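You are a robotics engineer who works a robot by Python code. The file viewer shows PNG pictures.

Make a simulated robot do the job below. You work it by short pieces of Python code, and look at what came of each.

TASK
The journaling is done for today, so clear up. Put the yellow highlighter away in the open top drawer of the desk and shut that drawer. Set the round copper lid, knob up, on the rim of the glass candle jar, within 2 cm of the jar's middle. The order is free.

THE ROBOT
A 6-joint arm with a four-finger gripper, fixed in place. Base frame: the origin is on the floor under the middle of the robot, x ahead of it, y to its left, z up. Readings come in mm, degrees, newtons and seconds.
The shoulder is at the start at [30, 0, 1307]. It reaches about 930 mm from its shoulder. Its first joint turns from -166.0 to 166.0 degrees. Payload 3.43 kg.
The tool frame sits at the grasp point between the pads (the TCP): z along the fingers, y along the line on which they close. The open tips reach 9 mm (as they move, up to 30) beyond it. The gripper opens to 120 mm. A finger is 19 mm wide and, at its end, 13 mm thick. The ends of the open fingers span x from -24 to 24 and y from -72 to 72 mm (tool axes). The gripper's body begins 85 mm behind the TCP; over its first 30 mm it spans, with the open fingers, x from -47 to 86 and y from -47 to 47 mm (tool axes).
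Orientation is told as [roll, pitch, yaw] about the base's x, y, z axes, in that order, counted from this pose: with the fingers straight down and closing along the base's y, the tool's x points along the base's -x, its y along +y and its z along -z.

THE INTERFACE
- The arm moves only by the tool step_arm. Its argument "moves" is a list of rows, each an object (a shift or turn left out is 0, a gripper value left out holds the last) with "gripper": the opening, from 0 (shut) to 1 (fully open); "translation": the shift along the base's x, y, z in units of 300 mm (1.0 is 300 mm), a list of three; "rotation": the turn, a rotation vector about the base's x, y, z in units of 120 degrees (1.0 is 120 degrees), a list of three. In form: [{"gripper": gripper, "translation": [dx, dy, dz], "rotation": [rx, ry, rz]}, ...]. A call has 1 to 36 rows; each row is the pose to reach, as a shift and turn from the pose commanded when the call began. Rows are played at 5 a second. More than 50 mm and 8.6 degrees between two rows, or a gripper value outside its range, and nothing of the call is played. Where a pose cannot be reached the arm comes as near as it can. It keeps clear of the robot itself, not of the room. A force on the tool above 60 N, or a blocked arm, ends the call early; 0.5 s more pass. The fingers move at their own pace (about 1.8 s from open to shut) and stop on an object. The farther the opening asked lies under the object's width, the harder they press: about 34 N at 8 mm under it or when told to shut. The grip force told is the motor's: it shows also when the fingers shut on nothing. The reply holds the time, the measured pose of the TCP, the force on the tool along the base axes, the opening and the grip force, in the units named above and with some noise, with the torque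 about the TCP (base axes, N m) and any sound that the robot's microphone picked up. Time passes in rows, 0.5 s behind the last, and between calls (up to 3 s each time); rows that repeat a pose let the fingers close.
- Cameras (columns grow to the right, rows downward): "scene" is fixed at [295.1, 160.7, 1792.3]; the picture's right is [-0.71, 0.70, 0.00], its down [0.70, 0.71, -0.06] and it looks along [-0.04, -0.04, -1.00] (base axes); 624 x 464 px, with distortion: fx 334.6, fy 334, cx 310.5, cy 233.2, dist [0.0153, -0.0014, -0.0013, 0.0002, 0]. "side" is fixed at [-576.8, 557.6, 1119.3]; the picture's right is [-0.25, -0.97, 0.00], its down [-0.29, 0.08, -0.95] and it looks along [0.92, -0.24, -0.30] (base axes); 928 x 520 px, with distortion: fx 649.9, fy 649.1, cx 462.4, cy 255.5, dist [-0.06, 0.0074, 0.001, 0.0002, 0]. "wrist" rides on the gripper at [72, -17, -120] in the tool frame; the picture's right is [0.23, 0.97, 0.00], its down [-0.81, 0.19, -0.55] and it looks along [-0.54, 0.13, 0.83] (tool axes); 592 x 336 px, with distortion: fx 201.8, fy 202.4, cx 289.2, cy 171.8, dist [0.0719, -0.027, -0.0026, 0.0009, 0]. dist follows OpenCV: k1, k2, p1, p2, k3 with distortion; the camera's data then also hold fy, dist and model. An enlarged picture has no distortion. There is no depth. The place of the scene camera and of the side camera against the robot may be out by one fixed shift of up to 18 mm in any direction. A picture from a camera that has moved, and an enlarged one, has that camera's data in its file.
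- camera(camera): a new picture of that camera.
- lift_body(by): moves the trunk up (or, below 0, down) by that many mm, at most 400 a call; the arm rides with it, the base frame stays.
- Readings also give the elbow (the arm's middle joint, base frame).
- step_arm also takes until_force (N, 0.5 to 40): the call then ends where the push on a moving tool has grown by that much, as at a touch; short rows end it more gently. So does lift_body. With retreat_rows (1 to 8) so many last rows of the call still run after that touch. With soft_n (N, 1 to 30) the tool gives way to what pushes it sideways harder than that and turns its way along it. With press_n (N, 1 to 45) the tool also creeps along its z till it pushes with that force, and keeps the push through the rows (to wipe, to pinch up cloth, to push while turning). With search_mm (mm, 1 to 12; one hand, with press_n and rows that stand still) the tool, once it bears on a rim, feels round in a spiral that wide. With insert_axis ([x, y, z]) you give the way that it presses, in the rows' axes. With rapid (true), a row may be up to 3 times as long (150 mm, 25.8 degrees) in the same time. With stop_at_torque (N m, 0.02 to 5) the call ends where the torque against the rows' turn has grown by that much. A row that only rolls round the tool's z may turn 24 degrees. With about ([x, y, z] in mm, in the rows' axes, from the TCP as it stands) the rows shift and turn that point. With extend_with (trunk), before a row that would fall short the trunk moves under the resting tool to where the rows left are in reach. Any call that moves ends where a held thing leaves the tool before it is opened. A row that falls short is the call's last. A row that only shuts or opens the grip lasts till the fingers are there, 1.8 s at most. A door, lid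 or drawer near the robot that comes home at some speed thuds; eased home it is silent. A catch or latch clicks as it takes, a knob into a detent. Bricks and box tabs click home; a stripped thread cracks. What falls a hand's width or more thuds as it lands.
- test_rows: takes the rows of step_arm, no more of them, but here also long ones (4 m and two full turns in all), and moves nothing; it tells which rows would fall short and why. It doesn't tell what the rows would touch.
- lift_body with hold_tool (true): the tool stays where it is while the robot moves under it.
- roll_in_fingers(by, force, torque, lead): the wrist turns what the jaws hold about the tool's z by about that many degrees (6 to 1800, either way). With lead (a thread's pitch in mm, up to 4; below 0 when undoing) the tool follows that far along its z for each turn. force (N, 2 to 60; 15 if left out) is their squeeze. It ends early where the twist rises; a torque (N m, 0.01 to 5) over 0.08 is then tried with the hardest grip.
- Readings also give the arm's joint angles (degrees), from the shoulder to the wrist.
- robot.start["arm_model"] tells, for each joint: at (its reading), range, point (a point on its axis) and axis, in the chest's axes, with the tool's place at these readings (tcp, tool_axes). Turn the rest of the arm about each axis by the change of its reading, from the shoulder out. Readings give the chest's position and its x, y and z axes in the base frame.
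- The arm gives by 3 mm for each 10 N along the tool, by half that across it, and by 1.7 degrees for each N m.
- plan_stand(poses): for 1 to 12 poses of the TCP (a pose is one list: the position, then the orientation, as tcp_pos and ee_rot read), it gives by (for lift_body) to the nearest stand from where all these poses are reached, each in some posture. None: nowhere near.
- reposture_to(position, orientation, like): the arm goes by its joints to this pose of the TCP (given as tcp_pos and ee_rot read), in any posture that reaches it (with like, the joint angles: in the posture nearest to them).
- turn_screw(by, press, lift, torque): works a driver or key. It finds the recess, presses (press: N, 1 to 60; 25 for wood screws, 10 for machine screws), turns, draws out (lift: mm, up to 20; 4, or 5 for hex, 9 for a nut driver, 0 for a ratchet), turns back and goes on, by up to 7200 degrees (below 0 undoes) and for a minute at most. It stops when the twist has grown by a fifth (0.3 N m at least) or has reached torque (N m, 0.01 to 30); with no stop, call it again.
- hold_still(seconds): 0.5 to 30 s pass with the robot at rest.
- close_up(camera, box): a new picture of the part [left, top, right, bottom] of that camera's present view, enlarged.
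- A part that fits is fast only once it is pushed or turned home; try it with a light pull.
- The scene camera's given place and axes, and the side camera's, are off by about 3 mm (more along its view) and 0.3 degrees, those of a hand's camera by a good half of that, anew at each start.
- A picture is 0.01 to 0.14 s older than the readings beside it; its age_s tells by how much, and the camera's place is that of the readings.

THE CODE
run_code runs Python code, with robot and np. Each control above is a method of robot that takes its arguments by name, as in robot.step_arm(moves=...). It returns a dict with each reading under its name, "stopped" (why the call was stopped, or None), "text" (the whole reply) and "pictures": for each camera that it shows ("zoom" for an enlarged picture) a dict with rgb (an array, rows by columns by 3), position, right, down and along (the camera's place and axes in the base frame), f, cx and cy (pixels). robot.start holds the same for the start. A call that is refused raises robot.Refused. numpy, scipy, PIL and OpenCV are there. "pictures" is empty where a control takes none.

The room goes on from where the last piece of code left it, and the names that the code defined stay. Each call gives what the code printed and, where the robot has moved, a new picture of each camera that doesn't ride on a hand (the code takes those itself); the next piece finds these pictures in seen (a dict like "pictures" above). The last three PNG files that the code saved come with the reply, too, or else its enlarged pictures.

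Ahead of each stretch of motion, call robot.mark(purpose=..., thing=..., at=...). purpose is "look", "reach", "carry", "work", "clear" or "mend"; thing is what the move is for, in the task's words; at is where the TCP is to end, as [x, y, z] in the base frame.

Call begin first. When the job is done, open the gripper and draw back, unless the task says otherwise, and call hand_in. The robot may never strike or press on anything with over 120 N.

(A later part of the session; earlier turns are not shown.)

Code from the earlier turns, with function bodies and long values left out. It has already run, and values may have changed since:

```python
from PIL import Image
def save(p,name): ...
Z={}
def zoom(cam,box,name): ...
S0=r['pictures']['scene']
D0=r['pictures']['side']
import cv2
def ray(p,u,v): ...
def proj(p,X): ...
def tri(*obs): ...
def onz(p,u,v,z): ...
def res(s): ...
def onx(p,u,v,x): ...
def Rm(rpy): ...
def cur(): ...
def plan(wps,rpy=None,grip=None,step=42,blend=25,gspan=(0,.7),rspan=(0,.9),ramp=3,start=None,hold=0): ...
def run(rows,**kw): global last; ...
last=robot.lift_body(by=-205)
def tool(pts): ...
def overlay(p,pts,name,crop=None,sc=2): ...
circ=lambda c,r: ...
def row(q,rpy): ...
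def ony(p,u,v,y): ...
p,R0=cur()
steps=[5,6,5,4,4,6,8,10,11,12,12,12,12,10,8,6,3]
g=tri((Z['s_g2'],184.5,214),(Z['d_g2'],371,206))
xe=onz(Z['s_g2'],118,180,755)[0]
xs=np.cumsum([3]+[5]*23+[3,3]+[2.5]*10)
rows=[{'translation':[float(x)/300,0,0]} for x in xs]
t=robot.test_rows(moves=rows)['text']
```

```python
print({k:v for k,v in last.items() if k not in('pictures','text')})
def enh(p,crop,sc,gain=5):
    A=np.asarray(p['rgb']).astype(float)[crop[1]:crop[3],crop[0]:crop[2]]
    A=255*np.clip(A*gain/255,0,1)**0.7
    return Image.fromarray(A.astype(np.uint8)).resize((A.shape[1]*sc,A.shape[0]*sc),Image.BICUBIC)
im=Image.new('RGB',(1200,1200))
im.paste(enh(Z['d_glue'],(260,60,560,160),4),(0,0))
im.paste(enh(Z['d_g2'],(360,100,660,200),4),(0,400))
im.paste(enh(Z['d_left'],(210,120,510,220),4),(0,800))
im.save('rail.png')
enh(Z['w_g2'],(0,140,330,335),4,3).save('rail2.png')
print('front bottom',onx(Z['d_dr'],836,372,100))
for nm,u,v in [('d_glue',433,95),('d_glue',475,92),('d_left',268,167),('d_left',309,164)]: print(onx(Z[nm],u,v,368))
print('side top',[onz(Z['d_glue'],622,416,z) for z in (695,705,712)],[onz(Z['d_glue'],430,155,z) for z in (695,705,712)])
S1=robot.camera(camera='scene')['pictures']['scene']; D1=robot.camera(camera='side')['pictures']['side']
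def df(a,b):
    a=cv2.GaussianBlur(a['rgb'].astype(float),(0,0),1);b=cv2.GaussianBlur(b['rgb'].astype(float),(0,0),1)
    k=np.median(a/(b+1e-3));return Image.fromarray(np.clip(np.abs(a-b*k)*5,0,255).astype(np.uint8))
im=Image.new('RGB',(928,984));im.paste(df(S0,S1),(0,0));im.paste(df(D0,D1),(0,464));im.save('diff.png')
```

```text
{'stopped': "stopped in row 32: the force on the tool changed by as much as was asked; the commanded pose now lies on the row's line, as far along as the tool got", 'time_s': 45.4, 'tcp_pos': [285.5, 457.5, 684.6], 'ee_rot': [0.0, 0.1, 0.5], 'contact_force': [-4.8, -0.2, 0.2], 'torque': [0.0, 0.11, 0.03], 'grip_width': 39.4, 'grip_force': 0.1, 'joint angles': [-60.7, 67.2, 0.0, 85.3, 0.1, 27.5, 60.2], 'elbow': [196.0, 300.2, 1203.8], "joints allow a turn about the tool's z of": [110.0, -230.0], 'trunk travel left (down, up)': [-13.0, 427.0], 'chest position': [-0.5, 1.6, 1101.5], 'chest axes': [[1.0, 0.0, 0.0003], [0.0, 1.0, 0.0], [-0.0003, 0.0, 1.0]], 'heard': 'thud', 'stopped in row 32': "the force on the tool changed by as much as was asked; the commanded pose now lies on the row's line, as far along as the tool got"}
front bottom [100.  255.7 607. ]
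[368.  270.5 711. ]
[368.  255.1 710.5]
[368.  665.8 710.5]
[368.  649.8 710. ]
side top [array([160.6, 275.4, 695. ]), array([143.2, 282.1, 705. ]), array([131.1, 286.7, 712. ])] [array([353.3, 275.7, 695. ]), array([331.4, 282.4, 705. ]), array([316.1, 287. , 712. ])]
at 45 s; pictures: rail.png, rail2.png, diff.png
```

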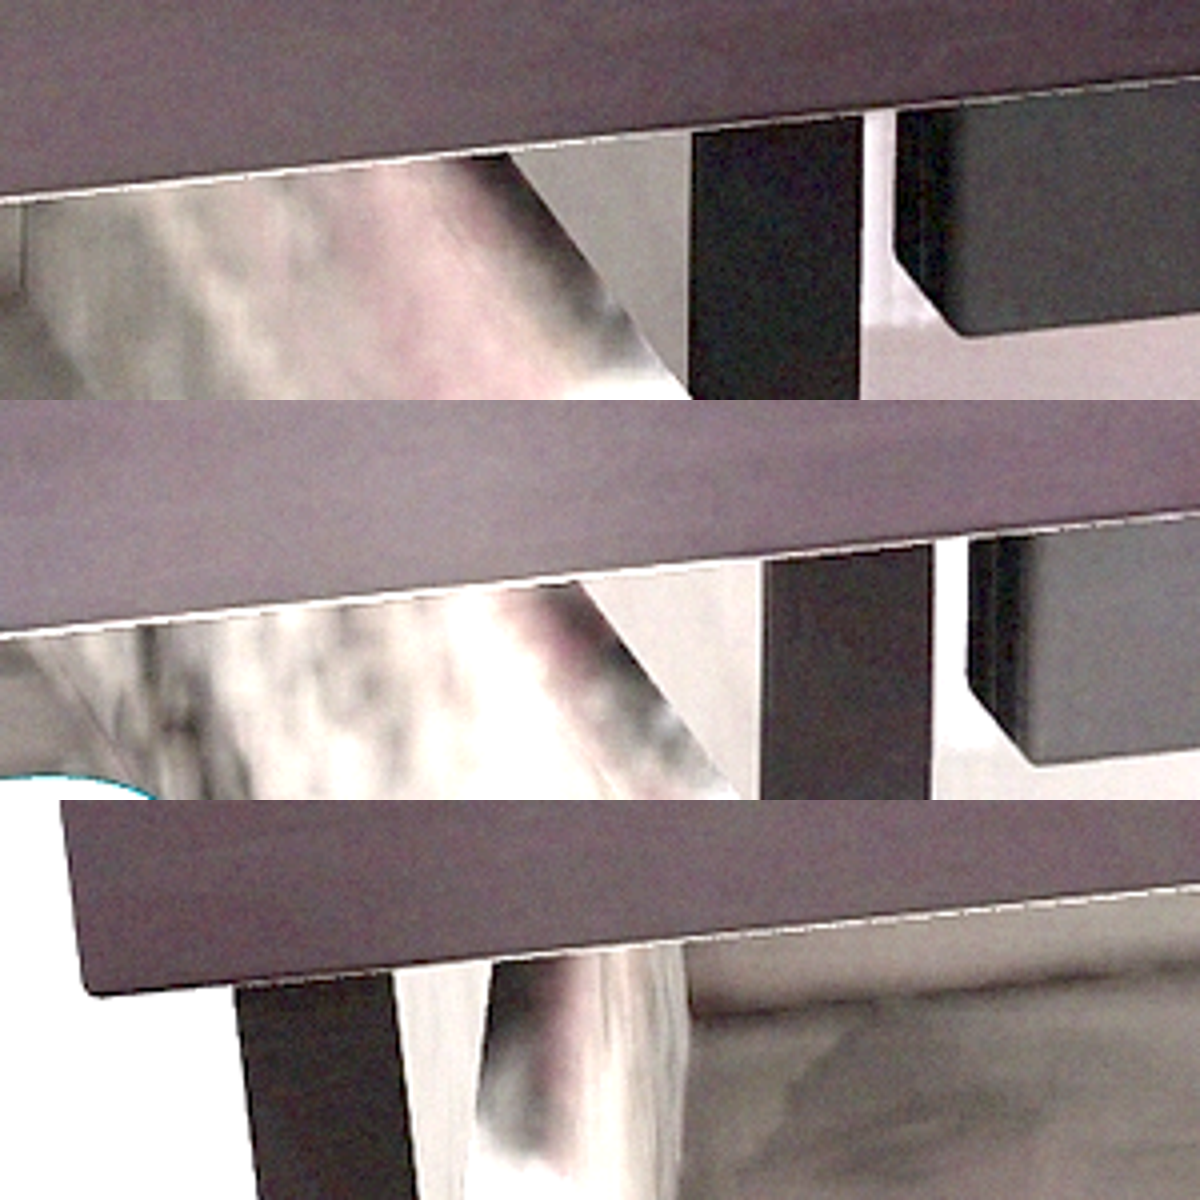

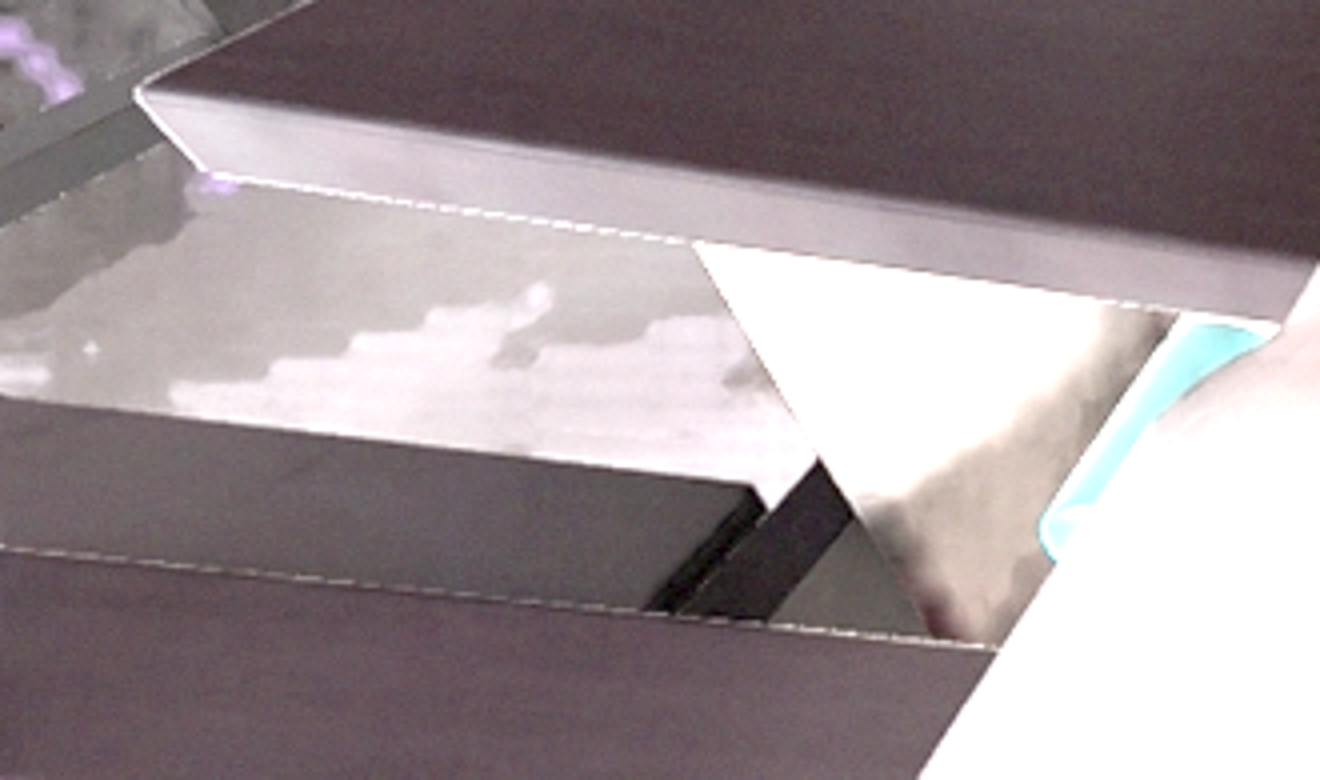

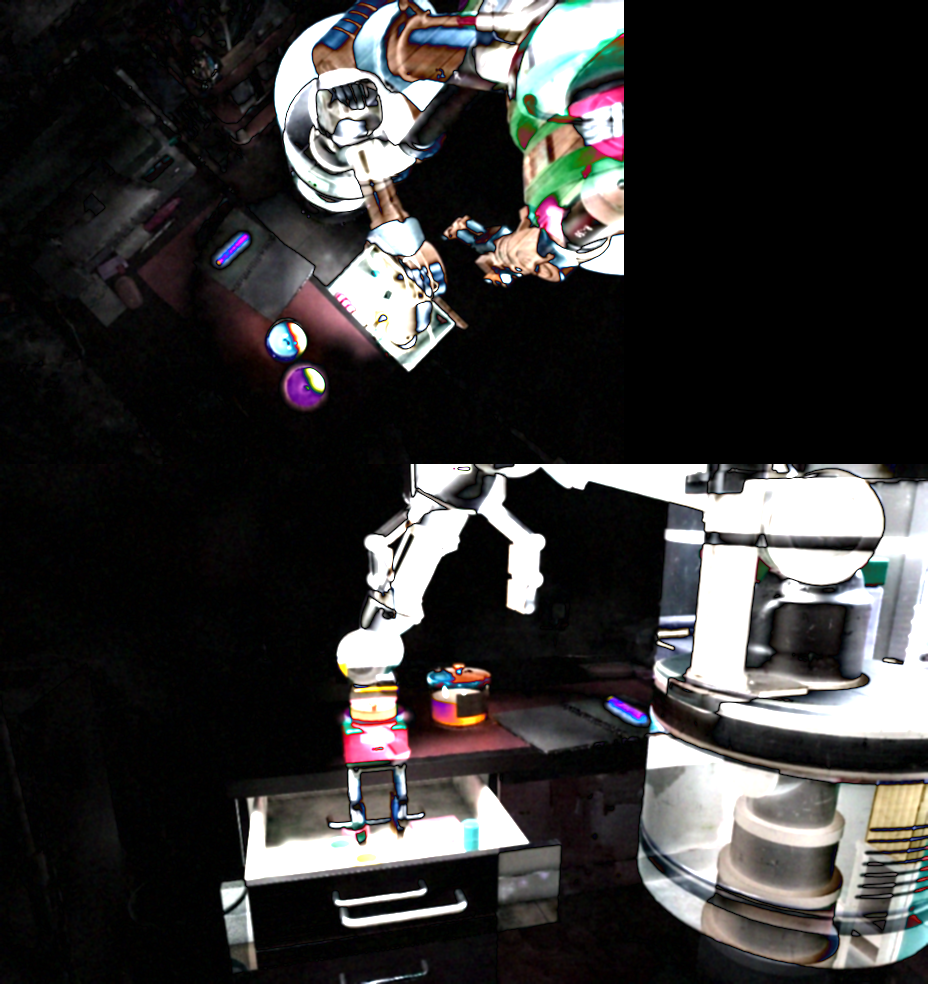

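```python
E=[190.,458.,810.]
robot.mark(purpose='clear',thing='top drawer',at=E)
rows=plan([[250,458,688],E],[0,0,0],grip=1.0,gspan=(0.12,1),step=32,blend=12)
t=robot.test_rows(moves=rows)['text']; print(t)
if t.startswith('every row'):
    run(rows)
    zoom('side',[215,290,535,470],'f_dr')
    zoom('side',[410,180,510,275],'f_lid')
    zoom('scene',[245,305,335,395],'f_lid2')
```

```text
every row is in reach
9 rows
time_s: 47.7
tcp_pos: [191.4, 457.2, 811.3]
ee_rot: [0.2, 0.0, -0.4]
contact_force: [-0.2, 0.3, 0.2]
torque: [0.01, 0.05, 0.03]
grip_width: 120.0
grip_force: 0.0
joint angles: [-70.7, 46.6, 0.0, 101.9, -0.1, 31.3, 71.2]
elbow: [122.7, 267.4, 1318.7]
joints allow a turn about the tool's z of: [100.0, -240.0]
trunk travel left (down, up): [-13.0, 427.0]
chest position: [-0.1, 1.7, 1101.5]
chest axes: [[1.0, 0.0, -0.0001], [0.0, 1.0, -0.0001], [0.0001, 0.0001, 1.0]]
f_dr (518, 928, 3) {'position': array([-576.8,  557.6, 1119.3]), 'right': array([-0.249 , -0.9685,  0.    ]), 'down': array([-0.2938,  0.0755, -0.9529]), 'along': array([ 0.9229, -0.2373, -0.3034]), 'f': 1838.0, 'cx': 715.7, 'cy': -97.8, 'age_s': 0.032}
f_lid (518, 928, 3) {'position': array([-576.8,  557.6, 1119.3]), 'right': array([-0.249 , -0.9685,  0.    ]), 'down': array([-0.2938,  0.0755, -0.9529]), 'along': array([ 0.9229, -0.2373, -0.3034]), 'f': 3536.5, 'cx': 477.1, 'cy': 411.8, 'age_s': 0.032}
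f_lid2 (458, 624, 3) {'position': array([ 295.1,  160.7, 1792.3]), 'right': array([-0.7125,  0.7017,  0.    ]), 'down': array([ 0.7003,  0.7111, -0.0623]), 'along': array([-0.0437, -0.0444, -0.9981]), 'f': 1705.8, 'cx': 416.3, 'cy': -366.6, 'age_s': 0.026}
at 48 s; pictures: scene, side, f_dr.png, f_lid.png, f_lid2.png
```

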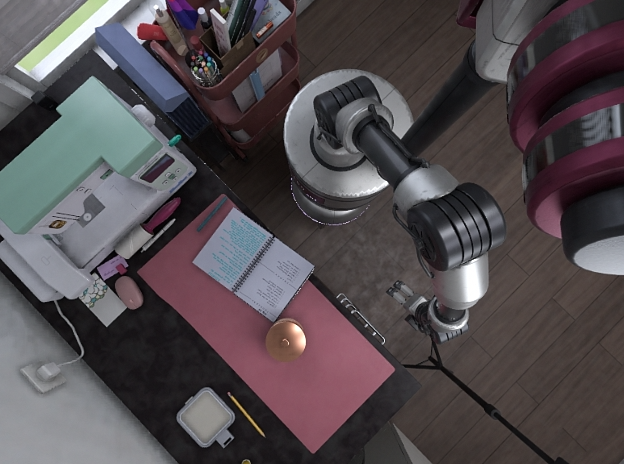

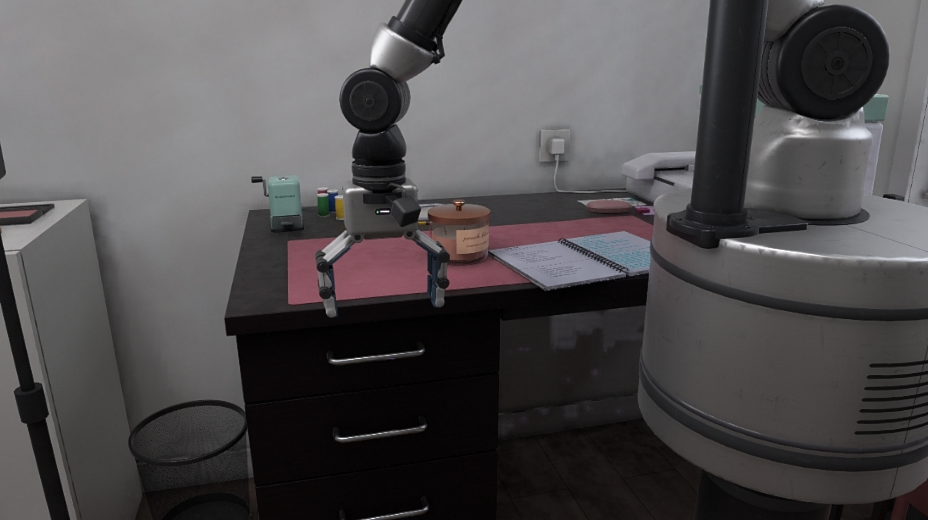

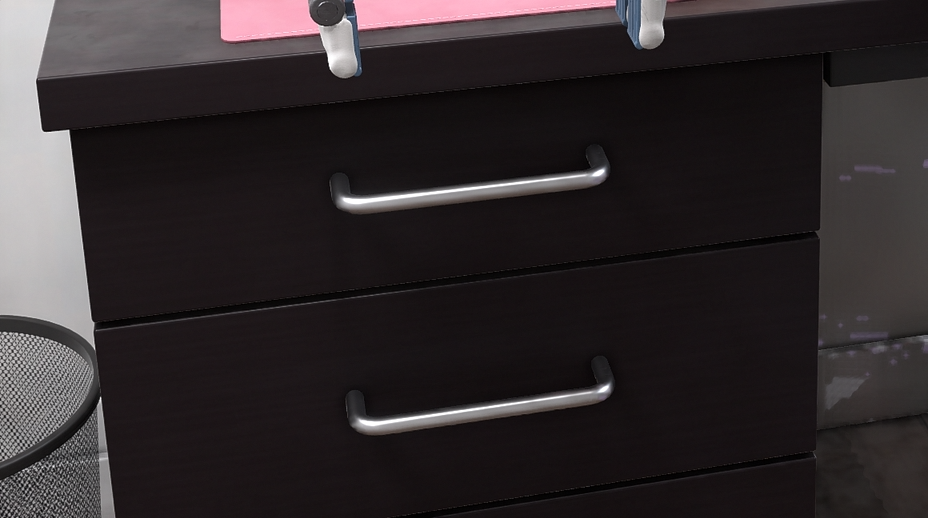

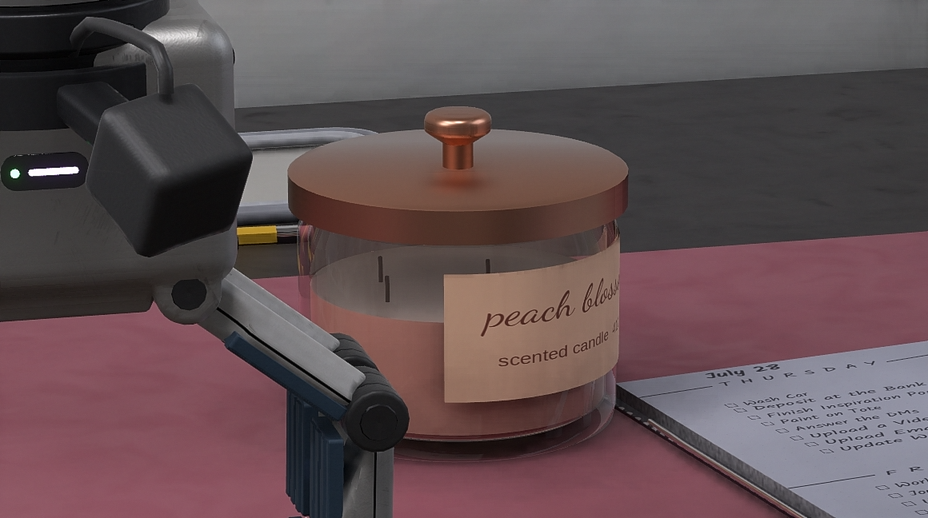

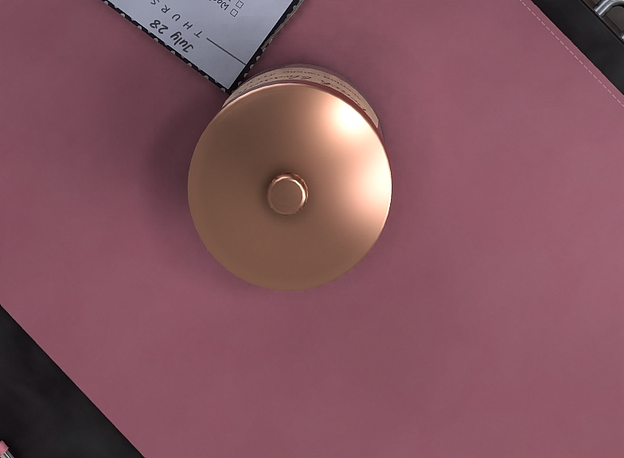

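Request:
hand_in()

```text
Handed in.
```

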